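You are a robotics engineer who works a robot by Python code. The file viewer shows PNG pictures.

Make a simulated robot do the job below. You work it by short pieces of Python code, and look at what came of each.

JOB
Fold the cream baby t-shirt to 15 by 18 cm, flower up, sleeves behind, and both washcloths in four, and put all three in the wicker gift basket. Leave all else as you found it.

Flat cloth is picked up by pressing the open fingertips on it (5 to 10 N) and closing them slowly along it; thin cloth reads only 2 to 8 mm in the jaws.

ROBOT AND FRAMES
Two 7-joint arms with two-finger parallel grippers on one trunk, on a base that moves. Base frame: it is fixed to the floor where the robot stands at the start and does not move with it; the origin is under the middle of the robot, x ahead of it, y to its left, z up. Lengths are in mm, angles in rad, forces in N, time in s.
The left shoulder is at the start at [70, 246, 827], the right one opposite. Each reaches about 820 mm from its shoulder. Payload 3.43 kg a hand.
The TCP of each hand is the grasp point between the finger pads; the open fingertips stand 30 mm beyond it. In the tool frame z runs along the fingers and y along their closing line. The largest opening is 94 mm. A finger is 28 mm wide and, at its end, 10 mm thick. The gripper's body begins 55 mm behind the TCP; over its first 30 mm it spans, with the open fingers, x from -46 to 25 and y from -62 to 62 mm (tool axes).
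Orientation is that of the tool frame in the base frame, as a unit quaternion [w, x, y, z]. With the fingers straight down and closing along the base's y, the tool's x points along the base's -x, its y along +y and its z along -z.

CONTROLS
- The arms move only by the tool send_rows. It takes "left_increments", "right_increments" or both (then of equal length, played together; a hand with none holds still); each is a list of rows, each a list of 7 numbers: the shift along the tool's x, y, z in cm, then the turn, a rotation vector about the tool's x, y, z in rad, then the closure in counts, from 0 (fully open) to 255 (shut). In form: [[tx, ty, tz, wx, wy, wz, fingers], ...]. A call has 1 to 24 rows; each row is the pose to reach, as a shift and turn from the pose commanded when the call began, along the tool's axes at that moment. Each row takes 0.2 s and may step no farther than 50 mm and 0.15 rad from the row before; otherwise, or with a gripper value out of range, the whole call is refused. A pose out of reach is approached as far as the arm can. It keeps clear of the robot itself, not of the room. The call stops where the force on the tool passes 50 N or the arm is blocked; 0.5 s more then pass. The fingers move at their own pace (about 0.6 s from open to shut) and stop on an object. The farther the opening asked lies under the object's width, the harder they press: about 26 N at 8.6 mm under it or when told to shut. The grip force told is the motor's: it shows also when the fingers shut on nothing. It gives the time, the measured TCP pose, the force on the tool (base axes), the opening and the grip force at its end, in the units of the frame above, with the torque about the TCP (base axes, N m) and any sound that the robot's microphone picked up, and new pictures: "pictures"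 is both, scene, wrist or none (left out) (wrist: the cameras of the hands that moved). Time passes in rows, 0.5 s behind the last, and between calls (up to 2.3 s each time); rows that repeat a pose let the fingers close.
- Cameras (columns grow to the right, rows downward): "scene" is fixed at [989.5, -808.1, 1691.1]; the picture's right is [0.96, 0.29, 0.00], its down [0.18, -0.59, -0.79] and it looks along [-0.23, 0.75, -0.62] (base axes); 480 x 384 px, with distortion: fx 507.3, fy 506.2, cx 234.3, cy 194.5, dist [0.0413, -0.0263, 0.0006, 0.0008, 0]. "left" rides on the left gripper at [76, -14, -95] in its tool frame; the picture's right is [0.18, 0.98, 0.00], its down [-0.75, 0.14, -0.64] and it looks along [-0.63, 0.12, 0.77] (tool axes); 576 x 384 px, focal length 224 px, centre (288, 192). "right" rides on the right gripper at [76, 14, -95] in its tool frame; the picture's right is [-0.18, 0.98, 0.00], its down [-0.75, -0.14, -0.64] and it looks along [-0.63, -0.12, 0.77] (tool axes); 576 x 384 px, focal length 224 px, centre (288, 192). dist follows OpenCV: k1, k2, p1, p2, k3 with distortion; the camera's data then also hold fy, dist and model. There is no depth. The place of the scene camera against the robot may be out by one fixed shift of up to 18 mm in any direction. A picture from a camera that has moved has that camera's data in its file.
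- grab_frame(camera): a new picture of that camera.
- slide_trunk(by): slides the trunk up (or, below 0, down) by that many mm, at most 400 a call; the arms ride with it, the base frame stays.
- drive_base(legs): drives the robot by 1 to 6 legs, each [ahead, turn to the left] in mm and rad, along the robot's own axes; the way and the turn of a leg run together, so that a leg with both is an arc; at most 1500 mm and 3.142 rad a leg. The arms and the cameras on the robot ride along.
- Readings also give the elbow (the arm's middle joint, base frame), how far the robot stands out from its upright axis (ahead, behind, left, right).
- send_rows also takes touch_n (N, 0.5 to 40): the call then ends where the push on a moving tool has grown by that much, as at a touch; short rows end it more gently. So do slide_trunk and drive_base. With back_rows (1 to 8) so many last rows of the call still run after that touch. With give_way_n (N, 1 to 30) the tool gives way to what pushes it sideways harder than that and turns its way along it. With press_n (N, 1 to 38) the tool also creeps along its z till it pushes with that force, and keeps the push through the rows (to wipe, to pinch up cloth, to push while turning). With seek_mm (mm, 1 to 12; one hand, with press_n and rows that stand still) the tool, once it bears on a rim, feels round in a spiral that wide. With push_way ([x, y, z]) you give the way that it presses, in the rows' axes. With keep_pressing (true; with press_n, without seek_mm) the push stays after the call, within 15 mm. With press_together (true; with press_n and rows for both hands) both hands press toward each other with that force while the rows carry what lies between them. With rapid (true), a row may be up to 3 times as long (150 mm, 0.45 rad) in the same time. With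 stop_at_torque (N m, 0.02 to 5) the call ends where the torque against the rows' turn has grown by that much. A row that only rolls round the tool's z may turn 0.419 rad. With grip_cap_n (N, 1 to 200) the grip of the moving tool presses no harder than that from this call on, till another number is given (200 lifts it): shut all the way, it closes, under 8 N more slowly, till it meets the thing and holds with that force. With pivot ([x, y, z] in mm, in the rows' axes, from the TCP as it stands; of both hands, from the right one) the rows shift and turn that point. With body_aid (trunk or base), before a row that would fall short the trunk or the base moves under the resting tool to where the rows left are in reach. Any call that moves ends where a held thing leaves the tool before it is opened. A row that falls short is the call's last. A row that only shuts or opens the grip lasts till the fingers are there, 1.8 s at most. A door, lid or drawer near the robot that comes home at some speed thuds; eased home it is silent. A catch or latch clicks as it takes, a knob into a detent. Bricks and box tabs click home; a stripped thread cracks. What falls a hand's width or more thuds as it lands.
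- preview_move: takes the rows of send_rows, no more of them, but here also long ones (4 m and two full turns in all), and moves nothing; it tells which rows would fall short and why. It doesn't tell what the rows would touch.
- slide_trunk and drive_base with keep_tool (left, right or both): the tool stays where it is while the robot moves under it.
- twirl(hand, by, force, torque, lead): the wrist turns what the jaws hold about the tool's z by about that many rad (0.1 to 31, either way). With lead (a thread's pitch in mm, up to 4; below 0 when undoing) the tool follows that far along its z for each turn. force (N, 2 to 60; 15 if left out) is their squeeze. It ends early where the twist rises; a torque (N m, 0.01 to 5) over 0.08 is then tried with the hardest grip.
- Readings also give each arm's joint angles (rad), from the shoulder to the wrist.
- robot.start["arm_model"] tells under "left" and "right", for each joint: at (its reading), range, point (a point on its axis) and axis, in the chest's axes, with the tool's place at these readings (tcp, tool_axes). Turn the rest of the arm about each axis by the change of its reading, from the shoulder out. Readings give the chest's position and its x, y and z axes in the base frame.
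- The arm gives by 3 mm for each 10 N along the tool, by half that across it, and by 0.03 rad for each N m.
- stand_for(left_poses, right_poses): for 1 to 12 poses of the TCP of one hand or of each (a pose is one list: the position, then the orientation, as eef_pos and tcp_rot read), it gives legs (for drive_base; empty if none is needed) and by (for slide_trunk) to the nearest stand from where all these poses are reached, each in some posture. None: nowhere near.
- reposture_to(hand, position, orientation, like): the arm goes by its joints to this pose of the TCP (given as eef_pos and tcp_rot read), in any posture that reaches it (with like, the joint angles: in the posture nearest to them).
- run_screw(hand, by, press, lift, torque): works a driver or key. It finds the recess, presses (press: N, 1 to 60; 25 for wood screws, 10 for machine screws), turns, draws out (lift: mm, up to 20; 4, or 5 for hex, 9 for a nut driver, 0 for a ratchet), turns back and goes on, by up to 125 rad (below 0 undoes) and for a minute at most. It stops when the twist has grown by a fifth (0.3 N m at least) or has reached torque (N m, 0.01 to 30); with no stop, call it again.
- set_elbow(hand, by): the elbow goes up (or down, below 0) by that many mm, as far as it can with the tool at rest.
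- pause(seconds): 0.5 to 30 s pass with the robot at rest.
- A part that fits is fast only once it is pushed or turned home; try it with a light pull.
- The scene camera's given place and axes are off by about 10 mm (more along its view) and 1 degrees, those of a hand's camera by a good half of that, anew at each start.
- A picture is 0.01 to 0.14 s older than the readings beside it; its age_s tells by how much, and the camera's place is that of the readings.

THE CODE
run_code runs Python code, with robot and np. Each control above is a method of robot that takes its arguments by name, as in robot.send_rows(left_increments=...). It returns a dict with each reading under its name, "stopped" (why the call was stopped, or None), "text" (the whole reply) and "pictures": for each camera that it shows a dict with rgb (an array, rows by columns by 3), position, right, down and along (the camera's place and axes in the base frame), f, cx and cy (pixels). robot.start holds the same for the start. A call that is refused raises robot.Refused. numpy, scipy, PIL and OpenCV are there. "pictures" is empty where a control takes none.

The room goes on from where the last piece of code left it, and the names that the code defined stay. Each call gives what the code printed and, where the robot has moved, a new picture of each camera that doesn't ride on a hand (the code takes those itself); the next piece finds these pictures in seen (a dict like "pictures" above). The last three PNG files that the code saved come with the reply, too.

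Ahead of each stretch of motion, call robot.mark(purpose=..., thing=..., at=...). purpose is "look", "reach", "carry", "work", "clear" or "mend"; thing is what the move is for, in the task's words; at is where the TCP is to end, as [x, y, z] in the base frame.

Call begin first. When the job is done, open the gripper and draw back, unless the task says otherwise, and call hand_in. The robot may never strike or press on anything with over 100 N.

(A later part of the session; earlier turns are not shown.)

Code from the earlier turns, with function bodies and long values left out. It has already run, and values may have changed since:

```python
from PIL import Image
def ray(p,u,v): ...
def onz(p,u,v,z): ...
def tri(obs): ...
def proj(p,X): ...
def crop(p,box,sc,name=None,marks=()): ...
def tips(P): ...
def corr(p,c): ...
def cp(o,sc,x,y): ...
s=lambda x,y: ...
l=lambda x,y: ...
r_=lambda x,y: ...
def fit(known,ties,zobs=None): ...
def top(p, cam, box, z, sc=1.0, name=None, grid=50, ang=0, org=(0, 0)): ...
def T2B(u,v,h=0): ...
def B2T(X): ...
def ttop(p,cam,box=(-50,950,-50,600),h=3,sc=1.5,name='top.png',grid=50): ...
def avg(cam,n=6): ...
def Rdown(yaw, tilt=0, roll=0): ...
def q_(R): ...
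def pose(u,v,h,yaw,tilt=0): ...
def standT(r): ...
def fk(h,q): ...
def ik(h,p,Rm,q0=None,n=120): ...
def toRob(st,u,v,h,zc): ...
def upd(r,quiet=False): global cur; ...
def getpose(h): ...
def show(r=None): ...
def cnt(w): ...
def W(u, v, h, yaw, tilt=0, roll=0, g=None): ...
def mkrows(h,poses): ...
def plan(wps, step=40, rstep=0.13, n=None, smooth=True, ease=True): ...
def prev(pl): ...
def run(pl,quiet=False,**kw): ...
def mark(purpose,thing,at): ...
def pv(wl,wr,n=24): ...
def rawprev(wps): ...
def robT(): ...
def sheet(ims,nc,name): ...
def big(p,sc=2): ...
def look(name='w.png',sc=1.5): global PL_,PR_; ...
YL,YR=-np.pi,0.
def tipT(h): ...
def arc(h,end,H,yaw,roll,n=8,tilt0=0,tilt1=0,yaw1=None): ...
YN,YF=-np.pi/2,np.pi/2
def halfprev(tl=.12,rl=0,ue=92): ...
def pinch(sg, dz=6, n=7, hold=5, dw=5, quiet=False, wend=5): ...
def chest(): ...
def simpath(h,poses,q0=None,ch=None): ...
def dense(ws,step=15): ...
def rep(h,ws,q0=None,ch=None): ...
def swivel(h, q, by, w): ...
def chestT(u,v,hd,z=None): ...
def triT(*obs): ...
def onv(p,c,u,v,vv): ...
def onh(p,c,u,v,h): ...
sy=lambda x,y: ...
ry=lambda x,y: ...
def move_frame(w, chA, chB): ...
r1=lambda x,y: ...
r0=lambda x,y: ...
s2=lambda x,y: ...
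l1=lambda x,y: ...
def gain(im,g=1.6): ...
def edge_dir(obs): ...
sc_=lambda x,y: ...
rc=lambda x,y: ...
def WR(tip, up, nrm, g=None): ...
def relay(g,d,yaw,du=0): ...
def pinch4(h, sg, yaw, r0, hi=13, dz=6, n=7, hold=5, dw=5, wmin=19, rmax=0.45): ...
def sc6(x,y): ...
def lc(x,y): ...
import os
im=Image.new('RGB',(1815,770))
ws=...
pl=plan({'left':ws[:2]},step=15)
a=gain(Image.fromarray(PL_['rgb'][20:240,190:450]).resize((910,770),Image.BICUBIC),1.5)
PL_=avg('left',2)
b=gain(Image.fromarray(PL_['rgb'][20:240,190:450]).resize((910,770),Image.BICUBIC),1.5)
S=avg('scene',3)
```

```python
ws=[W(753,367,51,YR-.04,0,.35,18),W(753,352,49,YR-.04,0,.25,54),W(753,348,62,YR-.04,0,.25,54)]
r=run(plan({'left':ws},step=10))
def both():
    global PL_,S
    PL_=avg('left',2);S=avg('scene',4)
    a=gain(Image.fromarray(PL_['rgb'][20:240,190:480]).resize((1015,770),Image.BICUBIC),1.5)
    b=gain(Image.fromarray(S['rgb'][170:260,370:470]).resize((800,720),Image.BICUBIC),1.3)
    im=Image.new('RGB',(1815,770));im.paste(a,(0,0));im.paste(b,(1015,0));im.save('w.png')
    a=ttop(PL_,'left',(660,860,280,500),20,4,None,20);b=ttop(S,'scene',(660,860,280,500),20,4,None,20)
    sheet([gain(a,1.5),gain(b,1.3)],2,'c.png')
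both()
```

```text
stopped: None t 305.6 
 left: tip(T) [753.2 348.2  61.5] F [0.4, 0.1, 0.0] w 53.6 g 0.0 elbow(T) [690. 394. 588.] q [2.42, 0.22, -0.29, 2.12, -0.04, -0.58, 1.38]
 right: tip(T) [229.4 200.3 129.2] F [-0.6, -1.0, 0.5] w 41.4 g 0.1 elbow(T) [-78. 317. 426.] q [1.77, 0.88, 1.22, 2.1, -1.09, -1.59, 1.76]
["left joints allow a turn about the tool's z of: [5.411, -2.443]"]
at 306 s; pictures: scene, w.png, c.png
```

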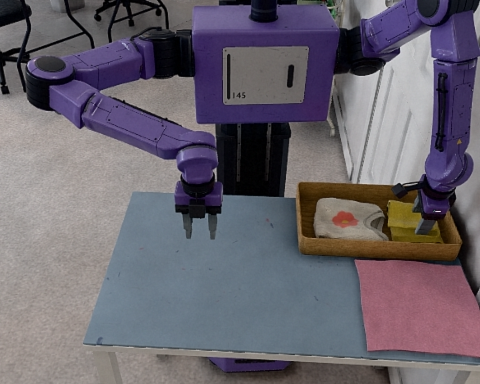

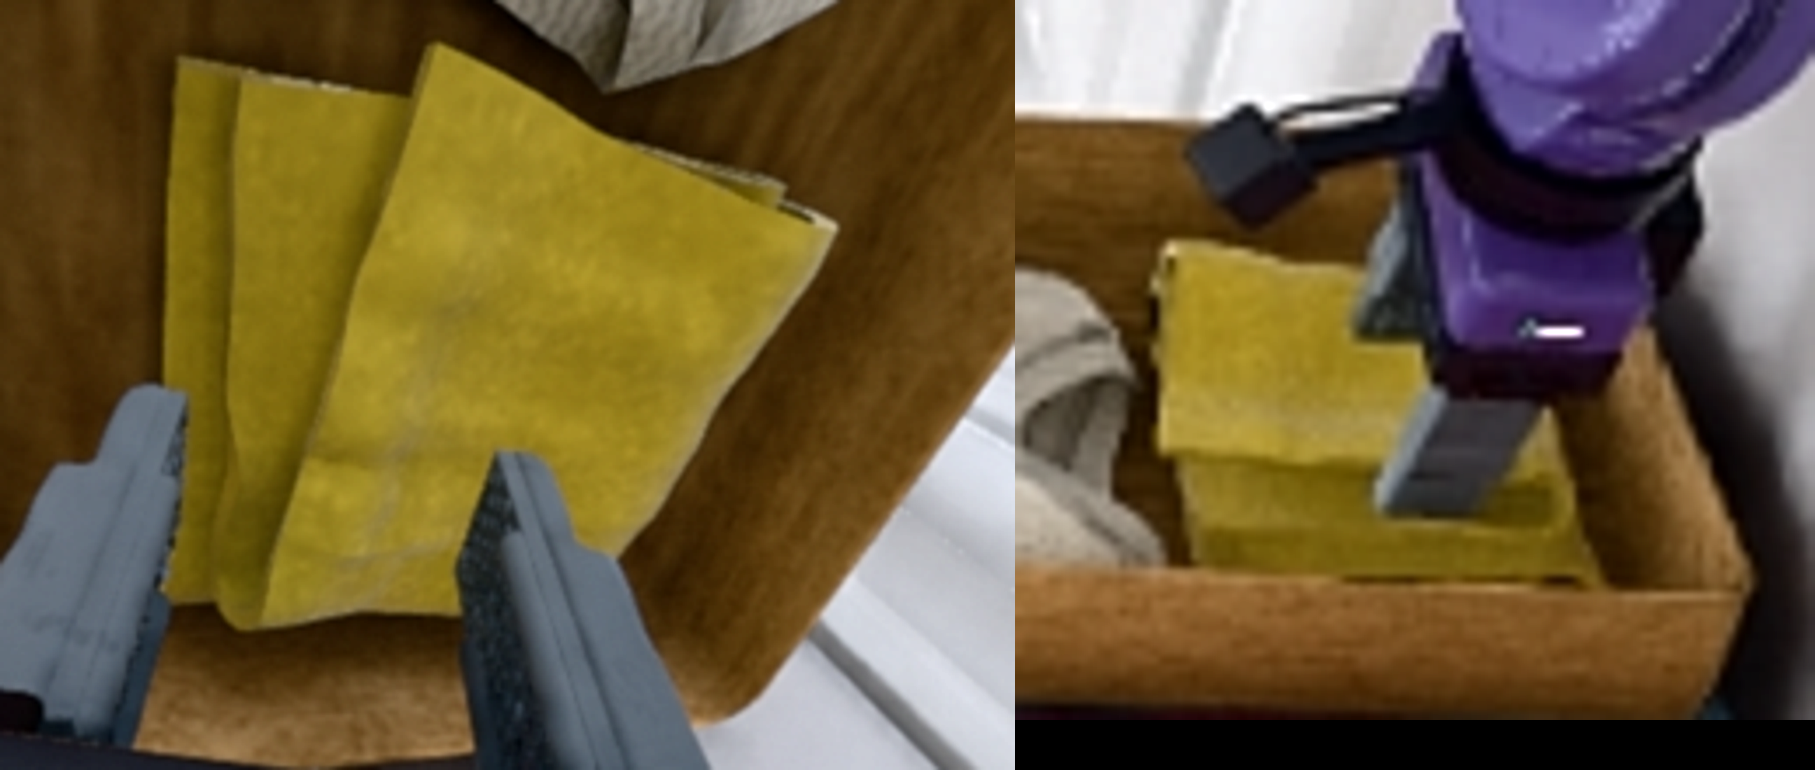

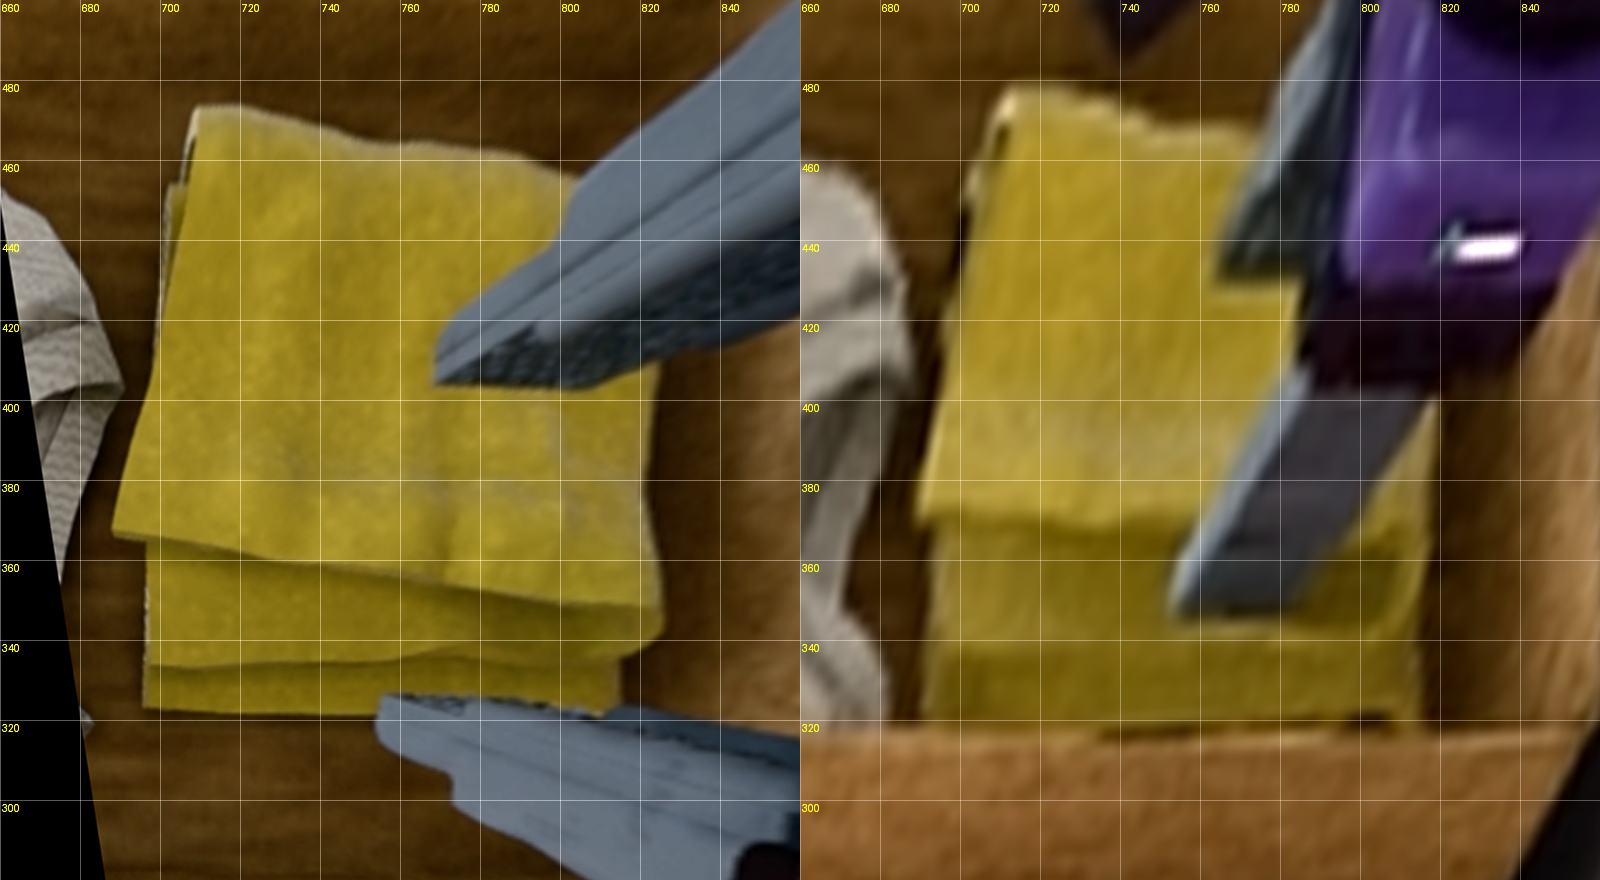

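```python
yw=YR-.1
mark('mend','yellow washcloth',W(736,381,25,yw,0,.06)[0])
ws=[W(735,365,42,yw,0,.1,36),W(735,366,25.5,yw,0,.06,36)]
pl=plan({'left':ws},step=15)
for w_,wl in ((36,30),(30,24),(24,18),(18,12),(12,6),(0,4),(0,4)):
    s=(36-wl)/2;x=W(735+s*.1,366+s,25.3,yw,0,.06);pl['left'].append((x[0],x[1],float(w_)))
r=run(pl)
PL_=avg('left',2);a=gain(Image.fromarray(PL_['rgb'][20:240,190:450]).resize((910,770),Image.BICUBIC),1.5)
S=avg('scene',3);b=gain(Image.fromarray(S['rgb'][170:260,370:470]).resize((800,720),Image.BICUBIC),1.3)
sheet([a,b],2,'w.png')
```

```text
stopped: None t 308.2 
 left: tip(T) [736.7 381.9  25.7] F [-0.3, -0.6, 0.9] w 9.0 g 26.3 elbow(T) [711. 397. 579.] q [2.4, 0.3, -0.34, 2.33, -0.22, -0.09, 1.18]
 right: tip(T) [229.3 200.3 129.2] F [-0.4, -0.8, 0.4] w 41.4 g 0.0 elbow(T) [-78. 317. 426.] q [1.77, 0.88, 1.22, 2.1, -1.09, -1.59, 1.76]
["left joints allow a turn about the tool's z of: [5.411, -3.142]"]
at 308 s; pictures: scene, w.png
```

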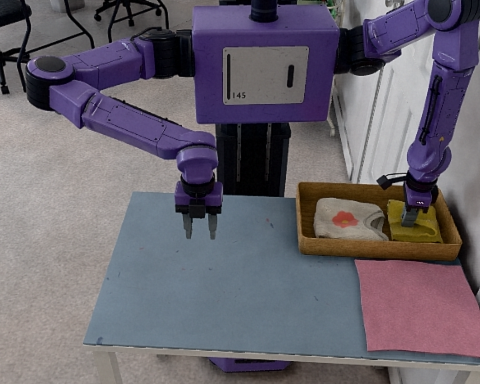

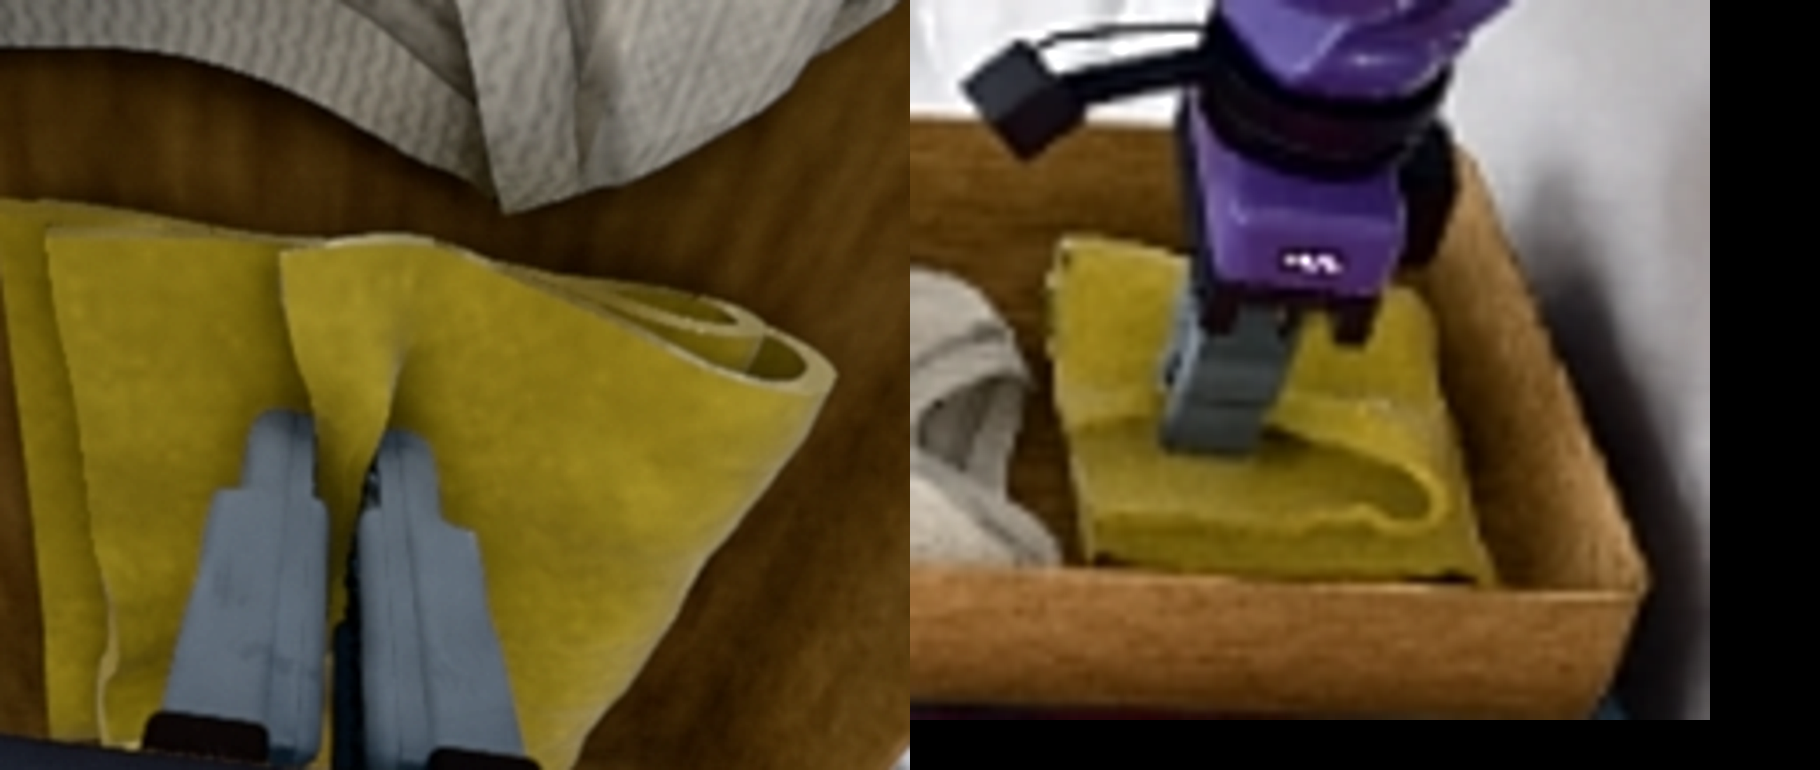

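```python
r=run(plan({'left':[W(737,378,35,YR-.08,0,.12),W(737,349,37,YR-.03,0,.22)]},step=10))
both()
```

```text
stopped: None t 309.9 
 left: tip(T) [737.3 348.9  37.1] F [0.1, 0.4, 0.3] w 8.6 g 26.3 elbow(T) [685. 379. 574.] q [2.35, 0.21, -0.26, 2.14, -0.03, -0.46, 1.36]
 right: tip(T) [229.4 200.2 129.2] F [-0.3, -0.9, 0.5] w 41.4 g 0.0 elbow(T) [-78. 317. 426.] q [1.77, 0.88, 1.22, 2.1, -1.09, -1.59, 1.76]
["left joints allow a turn about the tool's z of: [5.585, -2.443]"]
at 310 s; pictures: scene, w.png, c.png
```

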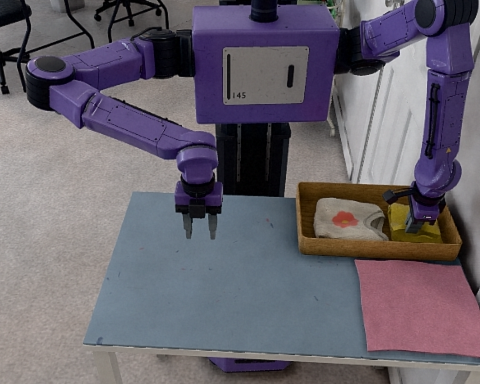

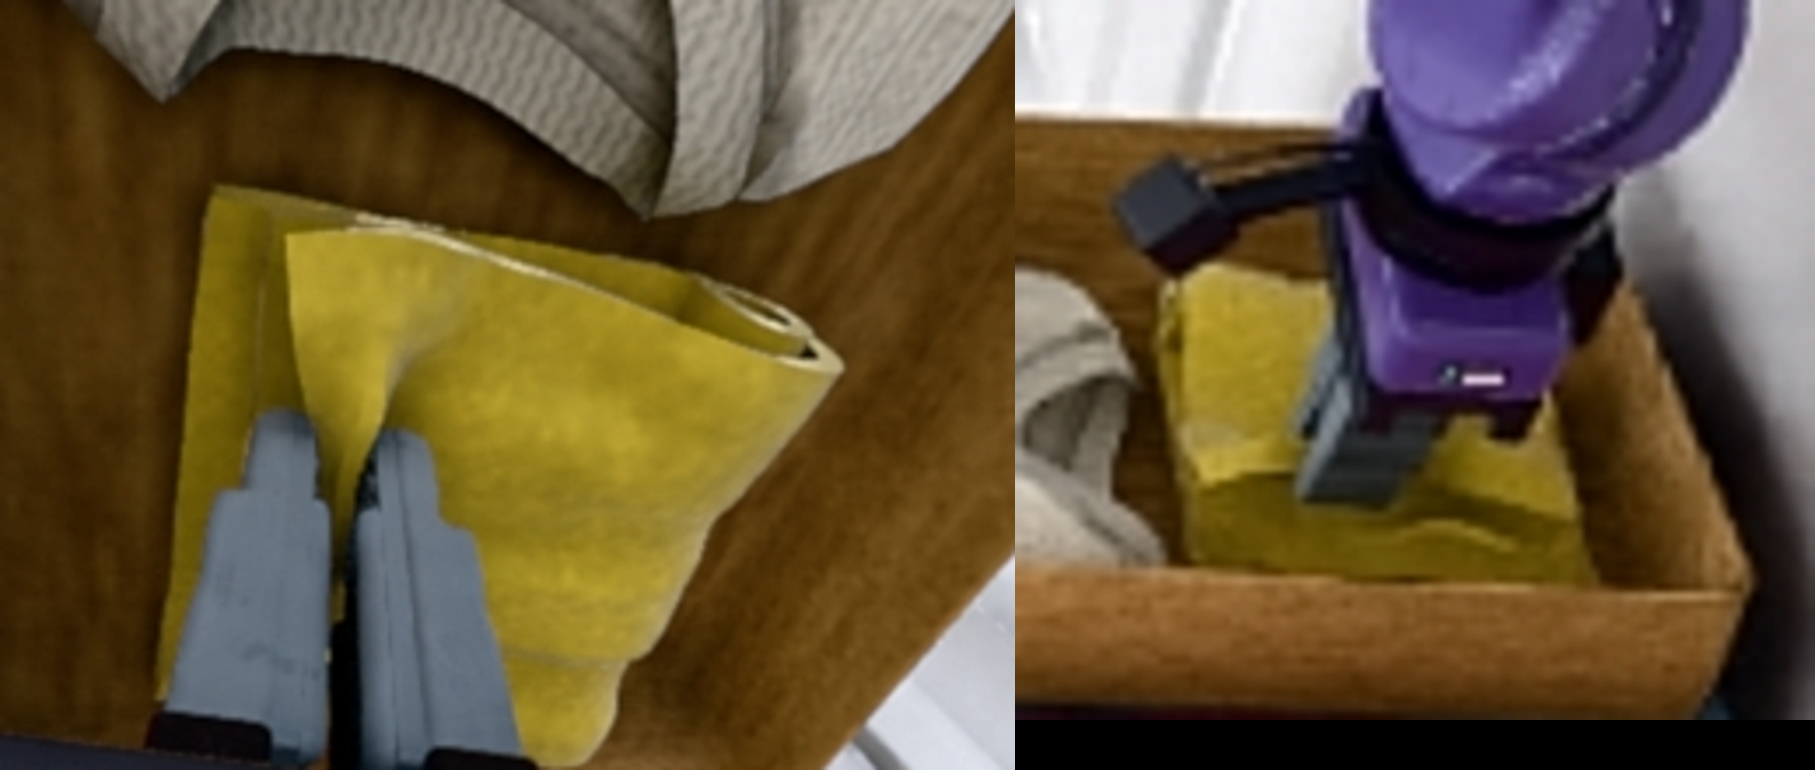

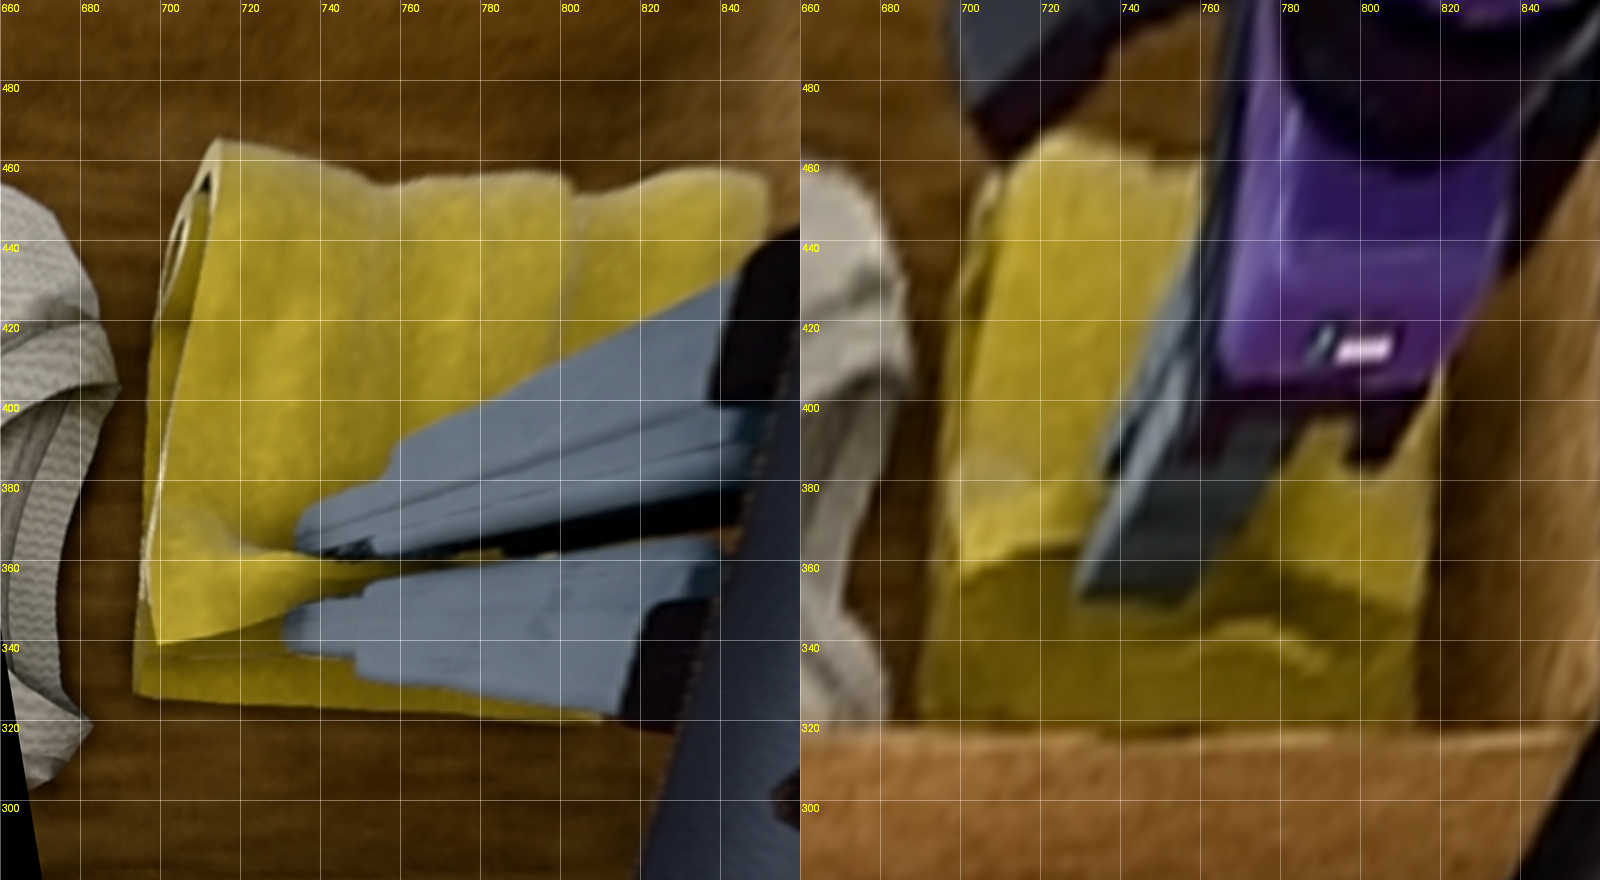

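```python
ws=[W(737,343,37,YR-.03,0,.24,0),W(737,340,38,YR-.03,0,.24,16),W(737,330,40,YR-.03,0,.2,40)]
r=run(plan({'left':ws},step=8),True)
tg=W(738,318,115,YR-.1,0,.15,55)
mark('clear','yellow washcloth',tg[0])
r=run(plan({'left':[tg]},step=30))
both()
```

```text
stopped: None t 312.8 
 left: tip(T) [738.4 317.7 115.2] F [0.8, -0.7, -0.1] w 56.2 g 0.0 elbow(T) [676. 435. 628.] q [2.63, 0.19, -0.27, 2.19, -0.04, -0.63, 1.38]
 right: tip(T) [229.5 200.3 129.3] F [-0.8, -0.4, 0.6] w 41.4 g 0.0 elbow(T) [-78. 317. 426.] q [1.77, 0.88, 1.22, 2.1, -1.09, -1.59, 1.76]
["left joints allow a turn about the tool's z of: [5.585, -2.269]"]
at 313 s; pictures: scene, w.png, c.png
```

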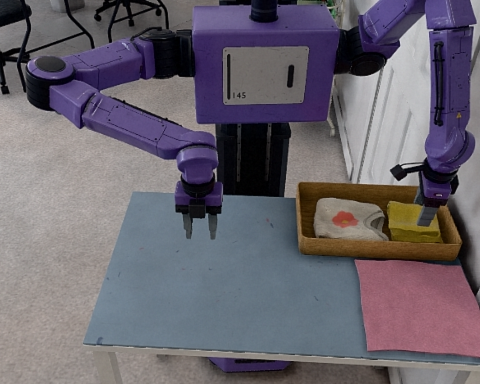

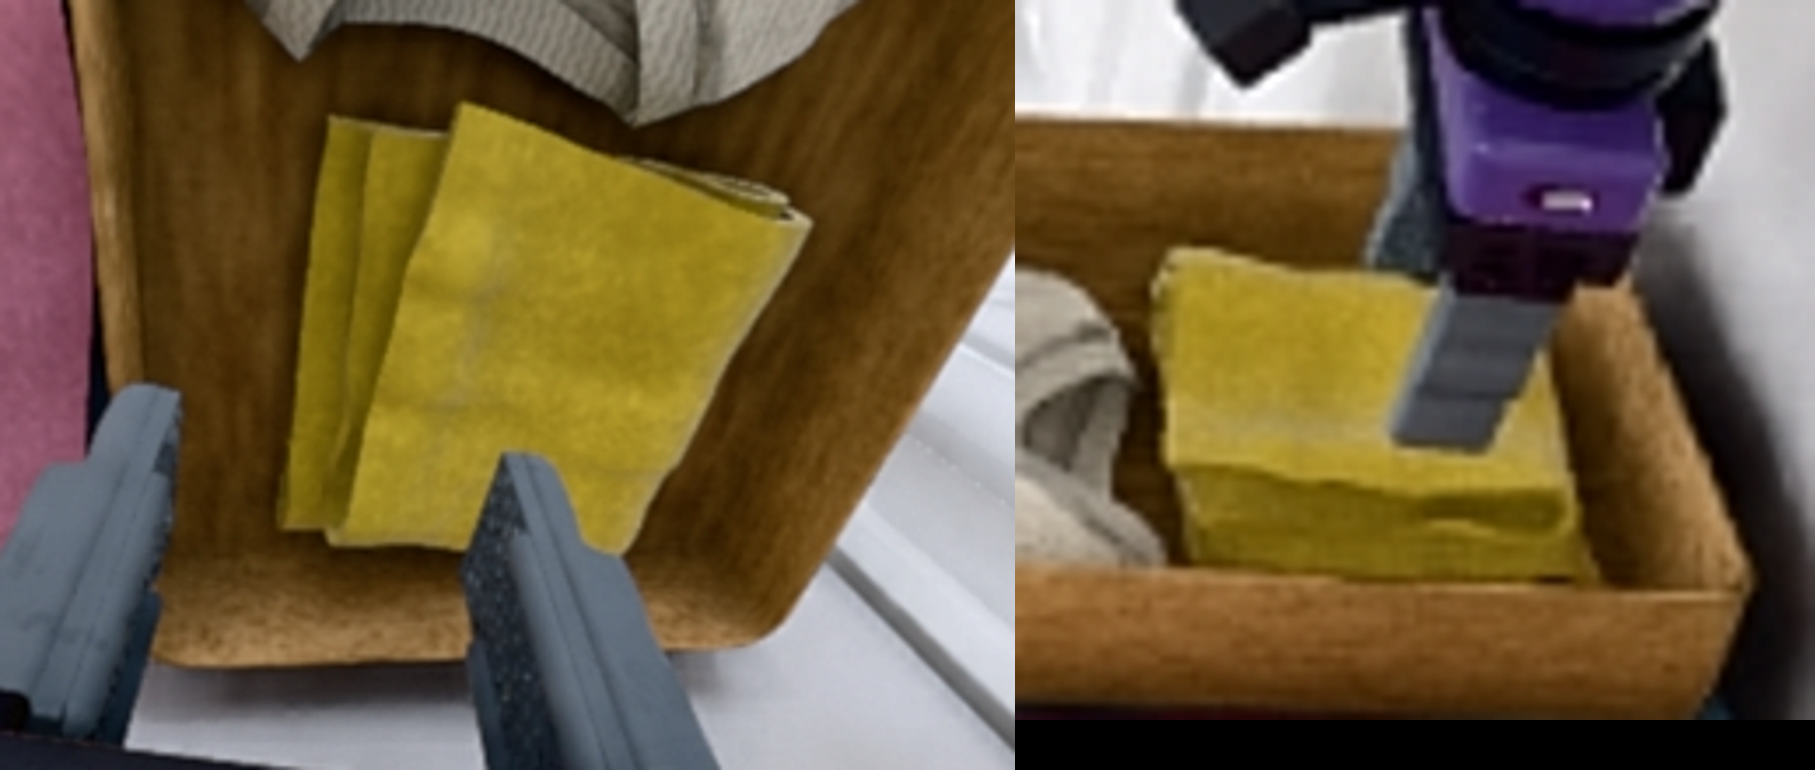

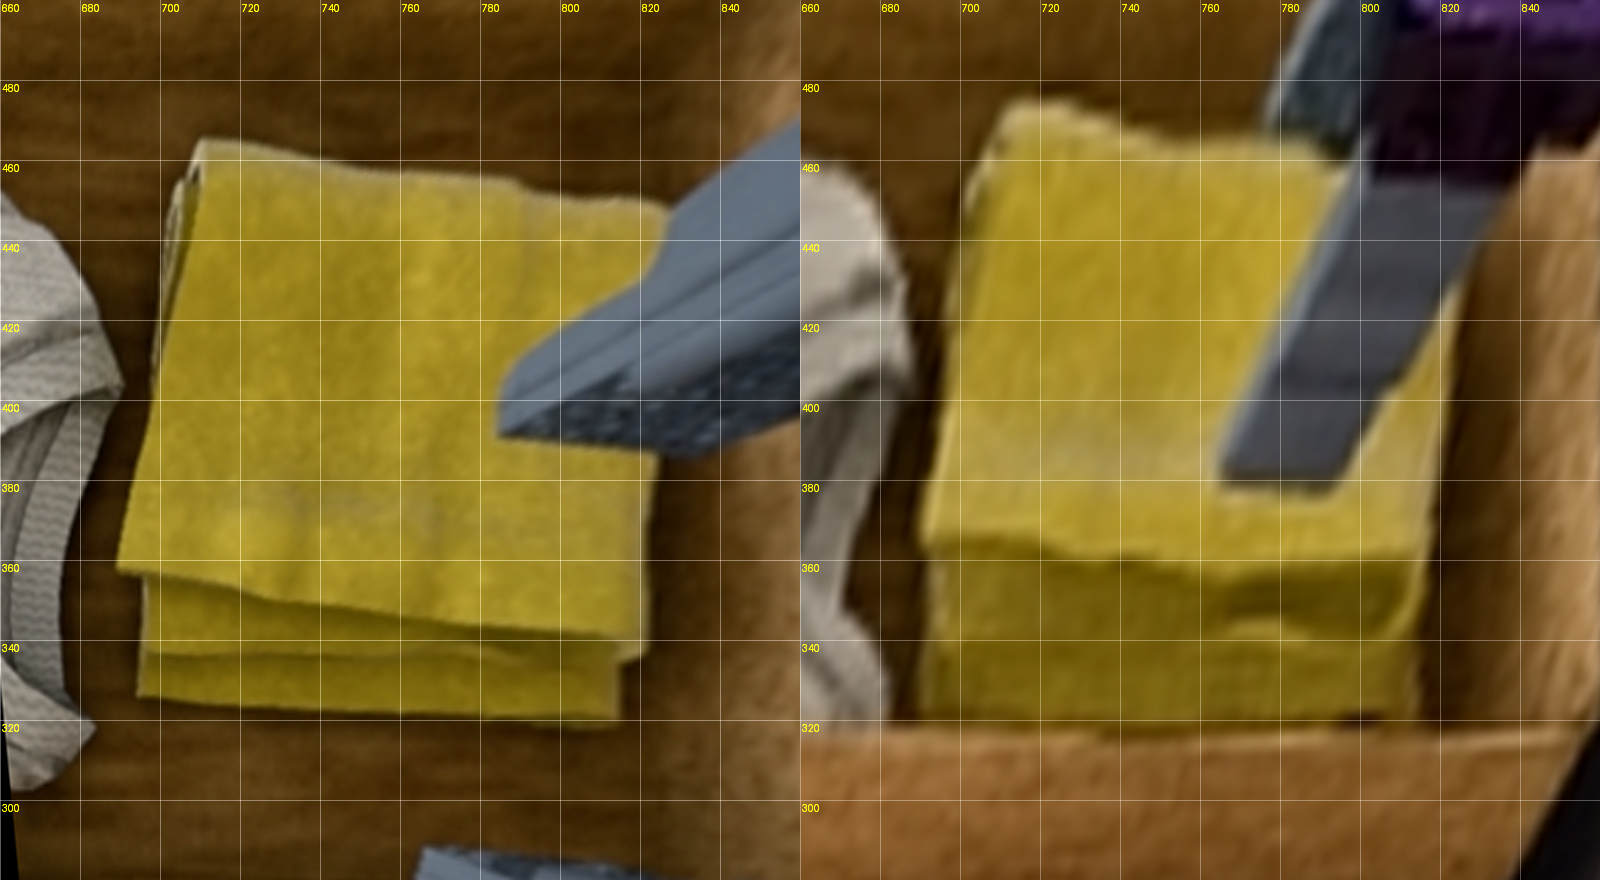

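```python
p,R=getpose('left');w0=(p,R,None)
q1=rep('left',[w0,W(715,220,110,YN/2,0,.05),W(668,138,10,YN),W(275,138,4,YN),W(250,176,4,YN),W(300,130,50,YN)])
print('YL');rep('left',[W(300,130,50,YN),W(397,60,15,YL,0,-.05),W(397,165,100,YL,0,.2),W(397,275,18,YL,0,.42)],q1)
print('YR');rep('left',[W(300,130,50,YN),W(397,60,15,YR,0,.05),W(397,165,100,YR,0,-.2),W(397,275,18,YR,0,-.42)],q1)
p,R=getpose('right');w0=(p,R,None)
print('right');rep('right',[w0,W(60,130,100,YR),W(197,60,15,YR,0,.05),W(197,165,100,YR,0,-.2),W(197,275,18,YR,0,-.42),W(175,240,17,YN,0,.1),W(415,240,24,YN,0,-.42)])
S=avg('scene',4);ttop(S,'scene',(100,900,-20,520),3,1.6,'top.png',50);
```

```text
[715. 220. 110.] q [ 2.5   0.28 -0.05  1.95 -0.26 -0.68  1.02] err 0.001 elbow [698. 411. 600.] max u 698
[668. 138.  10.] q [ 2.03  0.34  0.25  1.55 -0.52 -0.7   0.49] err 0.001 elbow [713. 343. 492.] max u 713
[275. 138.   4.] q [ 1.66 -0.37  0.75  0.95 -0.61 -1.14  1.29] err 0.002 elbow [500. 317. 397.] max u 704
[250. 176.   4.] q [ 1.66 -0.37  0.84  1.07 -0.75 -1.14  1.45] err 0.002 elbow [498. 318. 400.] max u 500
[300. 130.  50.] q [ 1.75 -0.22  0.89  1.1  -0.69 -1.22  1.35] err 0.001 elbow [538. 308. 426.] max u 538
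YL
[397.  60.  15.] q [ 1.46 -0.06  1.14  0.77 -0.88 -1.46 -0.45] err 0.001 elbow [581. 305. 351.] max u 582
[397. 165. 100.] q [ 1.89  0.26  1.02  1.79 -1.23 -1.2   0.15] err 0.002 elbow [673. 321. 470.] max u 673
[397. 275.  18.] q [ 1.81  0.12  0.82  2.15 -1.9  -1.23  0.96] err 0.000 elbow [638. 308. 446.] max u 673
YR
[397.  60.  15.] q [ 1.65 -0.22  0.61  0.78 -0.34 -1.24  2.49] err 0.000 elbow [546. 305. 392.] max u 546
[397. 165. 100.] q [ 2.34 -0.21  0.56  1.78 -0.62 -0.58  2.79] err 0.000 elbow [545. 366. 573.] max u 563
[397. 275.  18.] q [ 2.23 -0.37  0.61  2.15  0.81  0.67  0.91] err 0.363 elbow [499. 358. 539.] max u 531
right
[ 60. 130. 100.] q [ 1.56  1.23  1.37  1.87 -1.15 -1.64 -0.33] err 0.000 elbow [-142.  389.  389.] max u -82
[197.  60.  15.] q [ 1.4   0.64  1.36  1.35 -1.16 -1.5  -0.31] err 0.002 elbow [-17. 282. 347.] max u -17
[197. 165. 100.] q [ 1.59  1.01  1.3   2.14 -1.45 -1.54  0.18] err 0.002 elbow [-103.  339.  392.] max u -29
[197. 275.  18.] q [ 1.32  1.06  1.07  2.47 -2.21 -1.57  0.67] err 0.000 elbow [-115.  361.  342.] max u -106
[175. 240.  17.] q [ 1.33  1.15  1.31  2.18 -1.52 -1.36  1.58] err 0.000 elbow [-130.  377.  354.] max u -115
[415. 240.  24.] q [ 1.43 -0.1   1.21  1.33 -0.97 -1.99  2.23] err 0.000 elbow [193. 268. 346.] max u 193
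at 313 s; pictures: top.png
```

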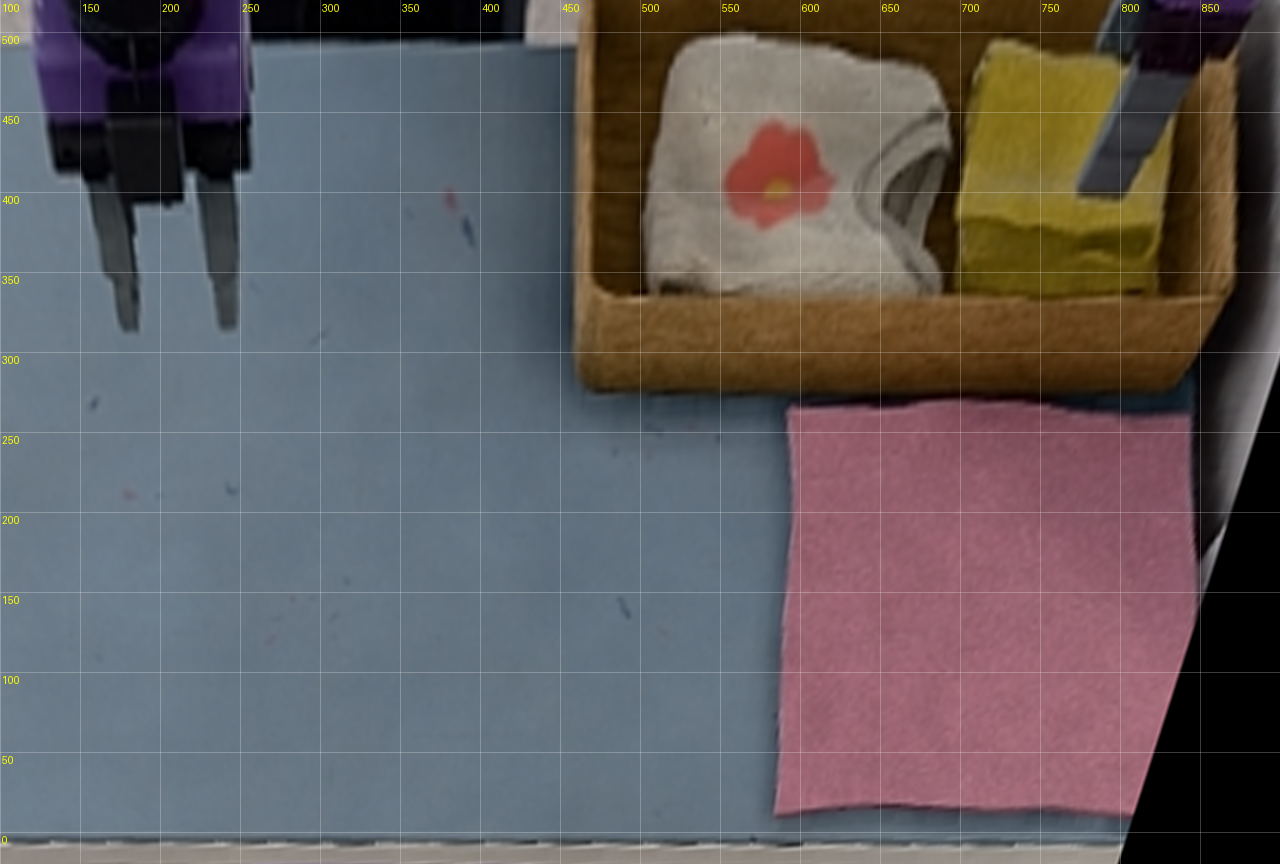

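```python
tg=W(668,138,13,YN,0,.005,80)
mark('reach','pink washcloth',tg[0])
pl=plan({'left':[W(712,225,105,YN/2,0,.06,68),W(672,145,45,YN+.12,0,.01,80),tg],'right':[W(150,165,120,YN/2),W(85,132,92,YR-.12),W(75,128,88,YR,0,0,36)]},step=38)
o=simpath('left',pl['left']);print(len(o),'max elbow u',max(x[2][0] for x in o),'err',max(x[1] for x in o))
r=run(pl)
pl=plan({'left':[W(300,136,13,YN,0,.005),W(278,141,13,YN,0,.005),W(263,165,13,YN,0,.005)]},step=26)
x=prev(pl)
look()
```

```text
14 max elbow u 711.6176395480082 err 0.0018484856501881821
stopped: None t 316.4 
 left: tip(T) [667.1 138.2  13.5] F [-0.2, -0.3, 0.7] w 78.8 g 0.1 elbow(T) [711. 344. 495.] q [2.04, 0.34, 0.24, 1.56, -0.51, -0.7, 0.49]
 right: tip(T) [ 74.  128.   88.8] F [0.1, -0.7, 0.8] w 35.3 g 0.0 elbow(T) [-135.  378.  387.] q [1.56, 1.18, 1.34, 1.85, -1.17, -1.61, -0.3]
["left joints allow a turn about the tool's z of: [4.014, -3.491]", "right joints allow a turn about the tool's z of: [3.316, -2.618]"]
18 rows; every row is in reach
at 316 s; pictures: scene, w.png
```

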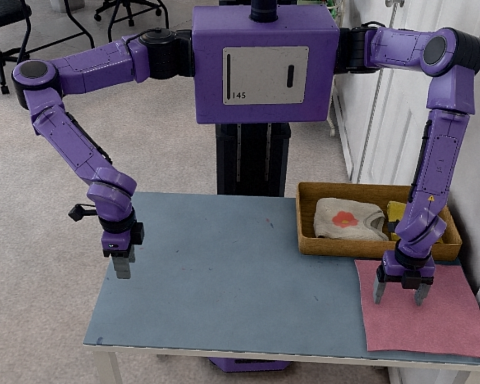

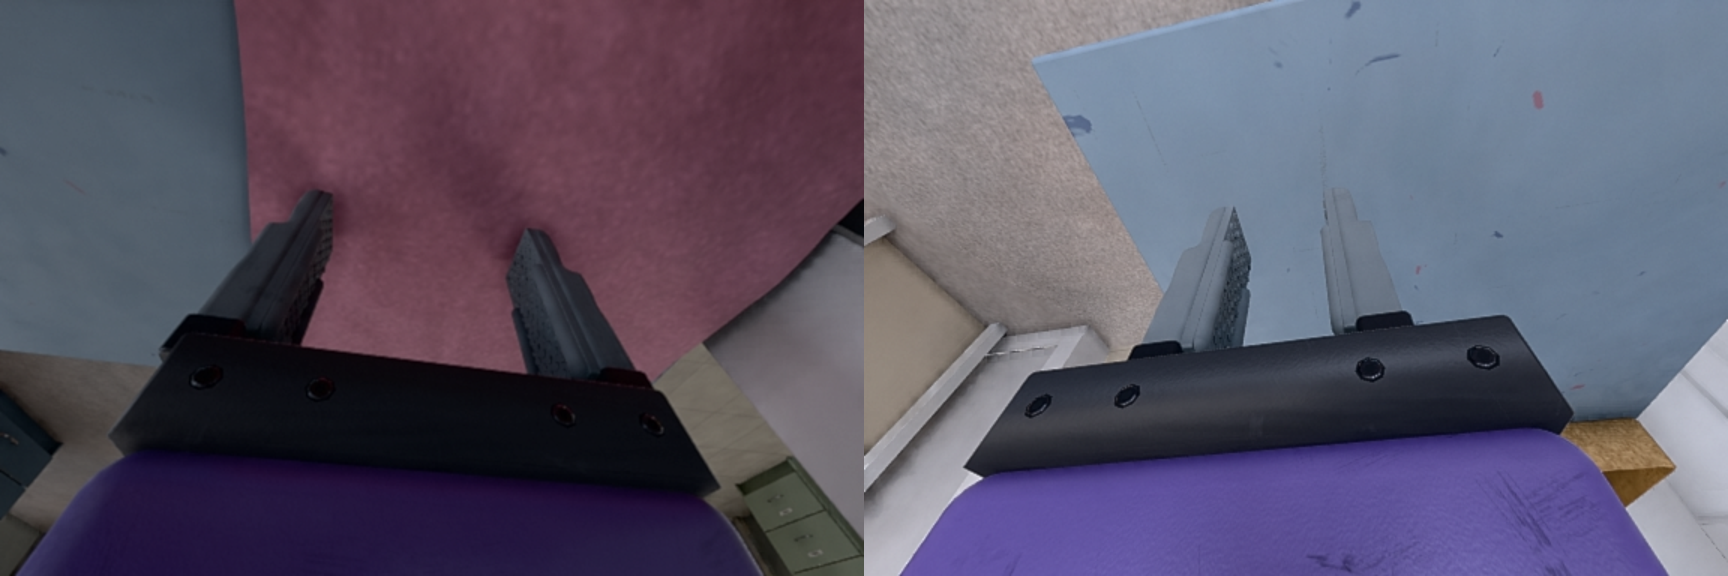

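```python
mark('carry','pink washcloth',W(263,165,5,YN,0,.005)[0])
def wp(u,v,h): x=W(u,v,h,YN,0,.005);return (x[0],x[1],80.)
ps=[wp(668,138,8)]+[wp(668,138,6.5)]*3+[wp(u,137,6.5) for u in (658,640,616,590,564,538,512,490,478)]
r=run({'left':ps},press_n=4)
S=avg('scene',3);ttop(S,'scene',(100,900,-20,520),3,1.3,'top.png',50);look()
```

```text
stopped: None t 319.6 
 left: tip(T) [478.5 138.7   5.4] F [1.6, 0.1, 4.3] w 78.8 g 0.1 elbow(T) [581. 317. 489.] q [2.0, -0.11, 0.36, 1.49, -0.36, -0.69, 0.78]
 right: tip(T) [ 74.2 128.3  89. ] F [0.1, -0.6, 1.0] w 35.3 g 0.1 elbow(T) [-135.  378.  387.] q [1.56, 1.18, 1.34, 1.85, -1.17, -1.61, -0.3]
["left joints allow a turn about the tool's z of: [4.363, -1.571]"]
at 320 s; pictures: scene, top.png, w.png
```

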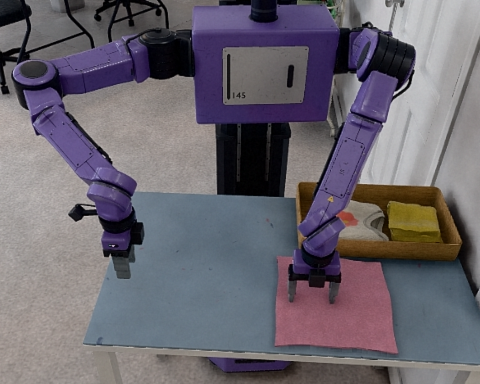

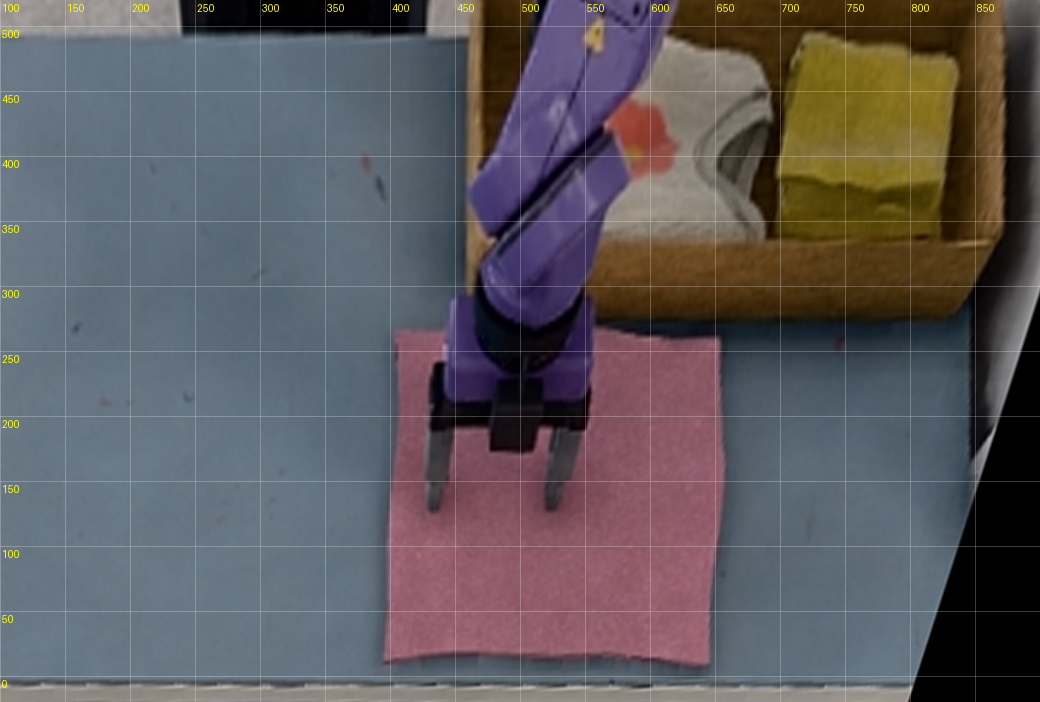

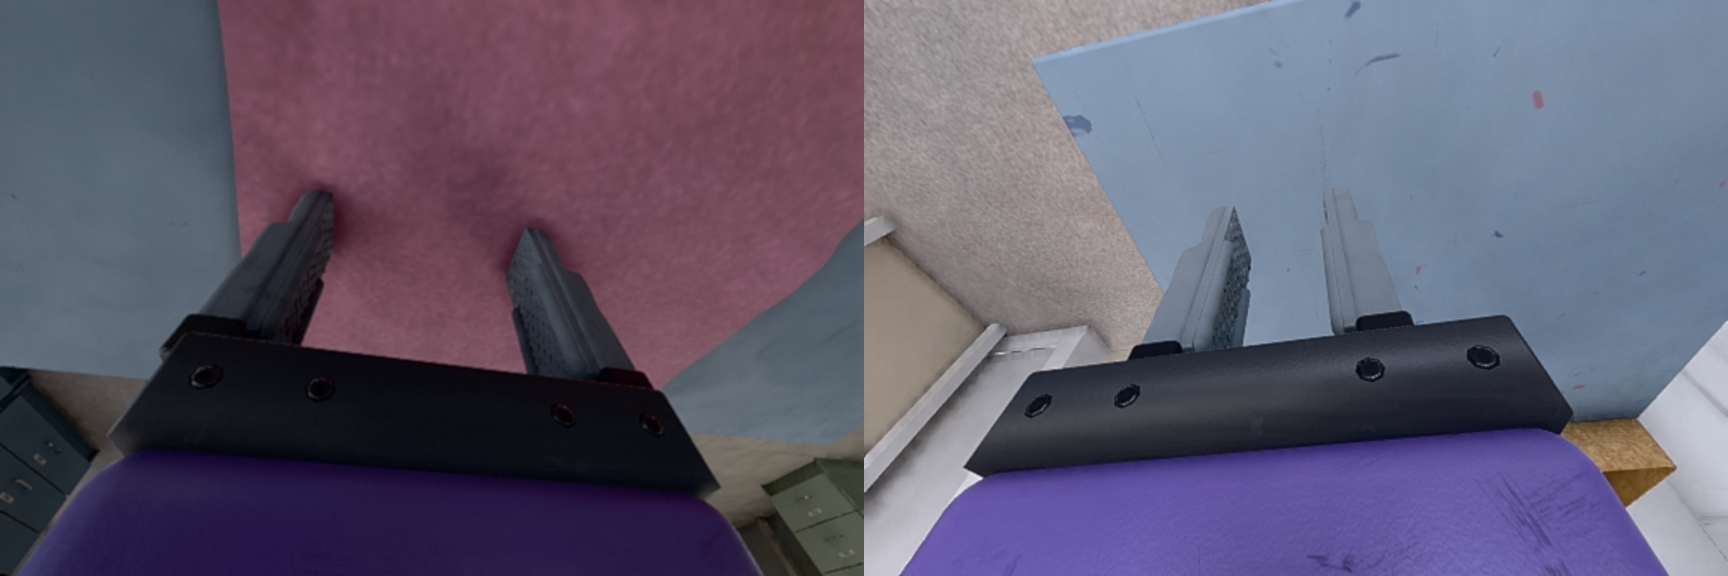

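```python
h0=B2T(getpose('left')[0])[2]-30;print(h0)
ps=[wp(u,v,h0) for u,v in ((466,138),(442,138),(415,138),(388,138),(361,138),(334,138),(308,138),(287,140),(273,149),(266,160),(263,167))]
r=run({'left':ps},press_n=4)
S=avg('scene',6);ttop(S,'scene',(100,560,-20,380),4,2.4,'top.png',20);
```

```text
5.4198939933728525
stopped: None t 322.4 
 left: tip(T) [262.1 166.3   5.5] F [1.6, -1.5, 3.7] w 78.8 g 0.1 elbow(T) [487. 323. 417.] q [1.74, -0.42, 0.71, 1.06, -0.57, -1.06, 1.34]
 right: tip(T) [ 74.1 128.2  88.9] F [-0.4, -0.5, 1.8] w 35.3 g 0.1 elbow(T) [-135.  378.  387.] q [1.56, 1.18, 1.34, 1.85, -1.17, -1.61, -0.3]
["left joints allow a turn about the tool's z of: [4.538, 0.0]"]
at 322 s; pictures: scene, top.png
```

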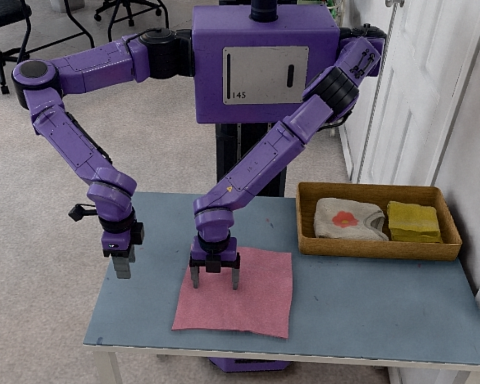

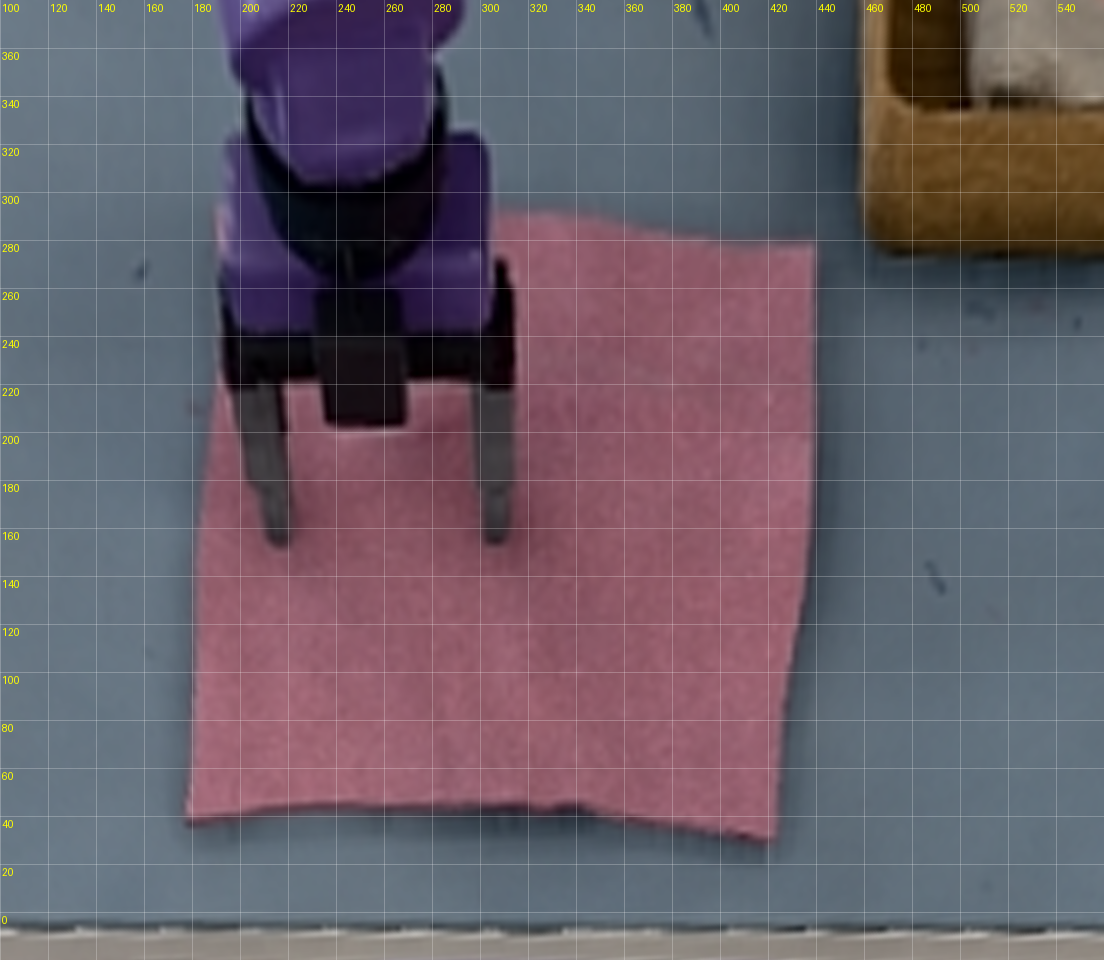

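```python
d=-.06
tl=W(390,46,45,YL+d,0,-.05,36);tr=W(210,52,45,YR+d,0,.05,36)
pl=plan({'left':[W(272,158,35,YN-.1,0,0,78),W(345,95,55,YN-.85,0,0,55),tl],'right':[W(80,125,87,YR,0,0,36),W(130,85,68,YR-.02,0,.02),tr]},step=32)
o=simpath('left',pl['left']+[W(390,44,5,YL+d,0,-.05)]);print(len(o),'err',max(x[1] for x in o),o[-1][0])
x=prev(pl)
```

```text
16 err 0.0019482427485778449 [ 1.4  -0.21  1.06  0.48 -0.77 -1.48 -0.64]
15 rows; every row is in reach
at 322 s; pictures: scene
```

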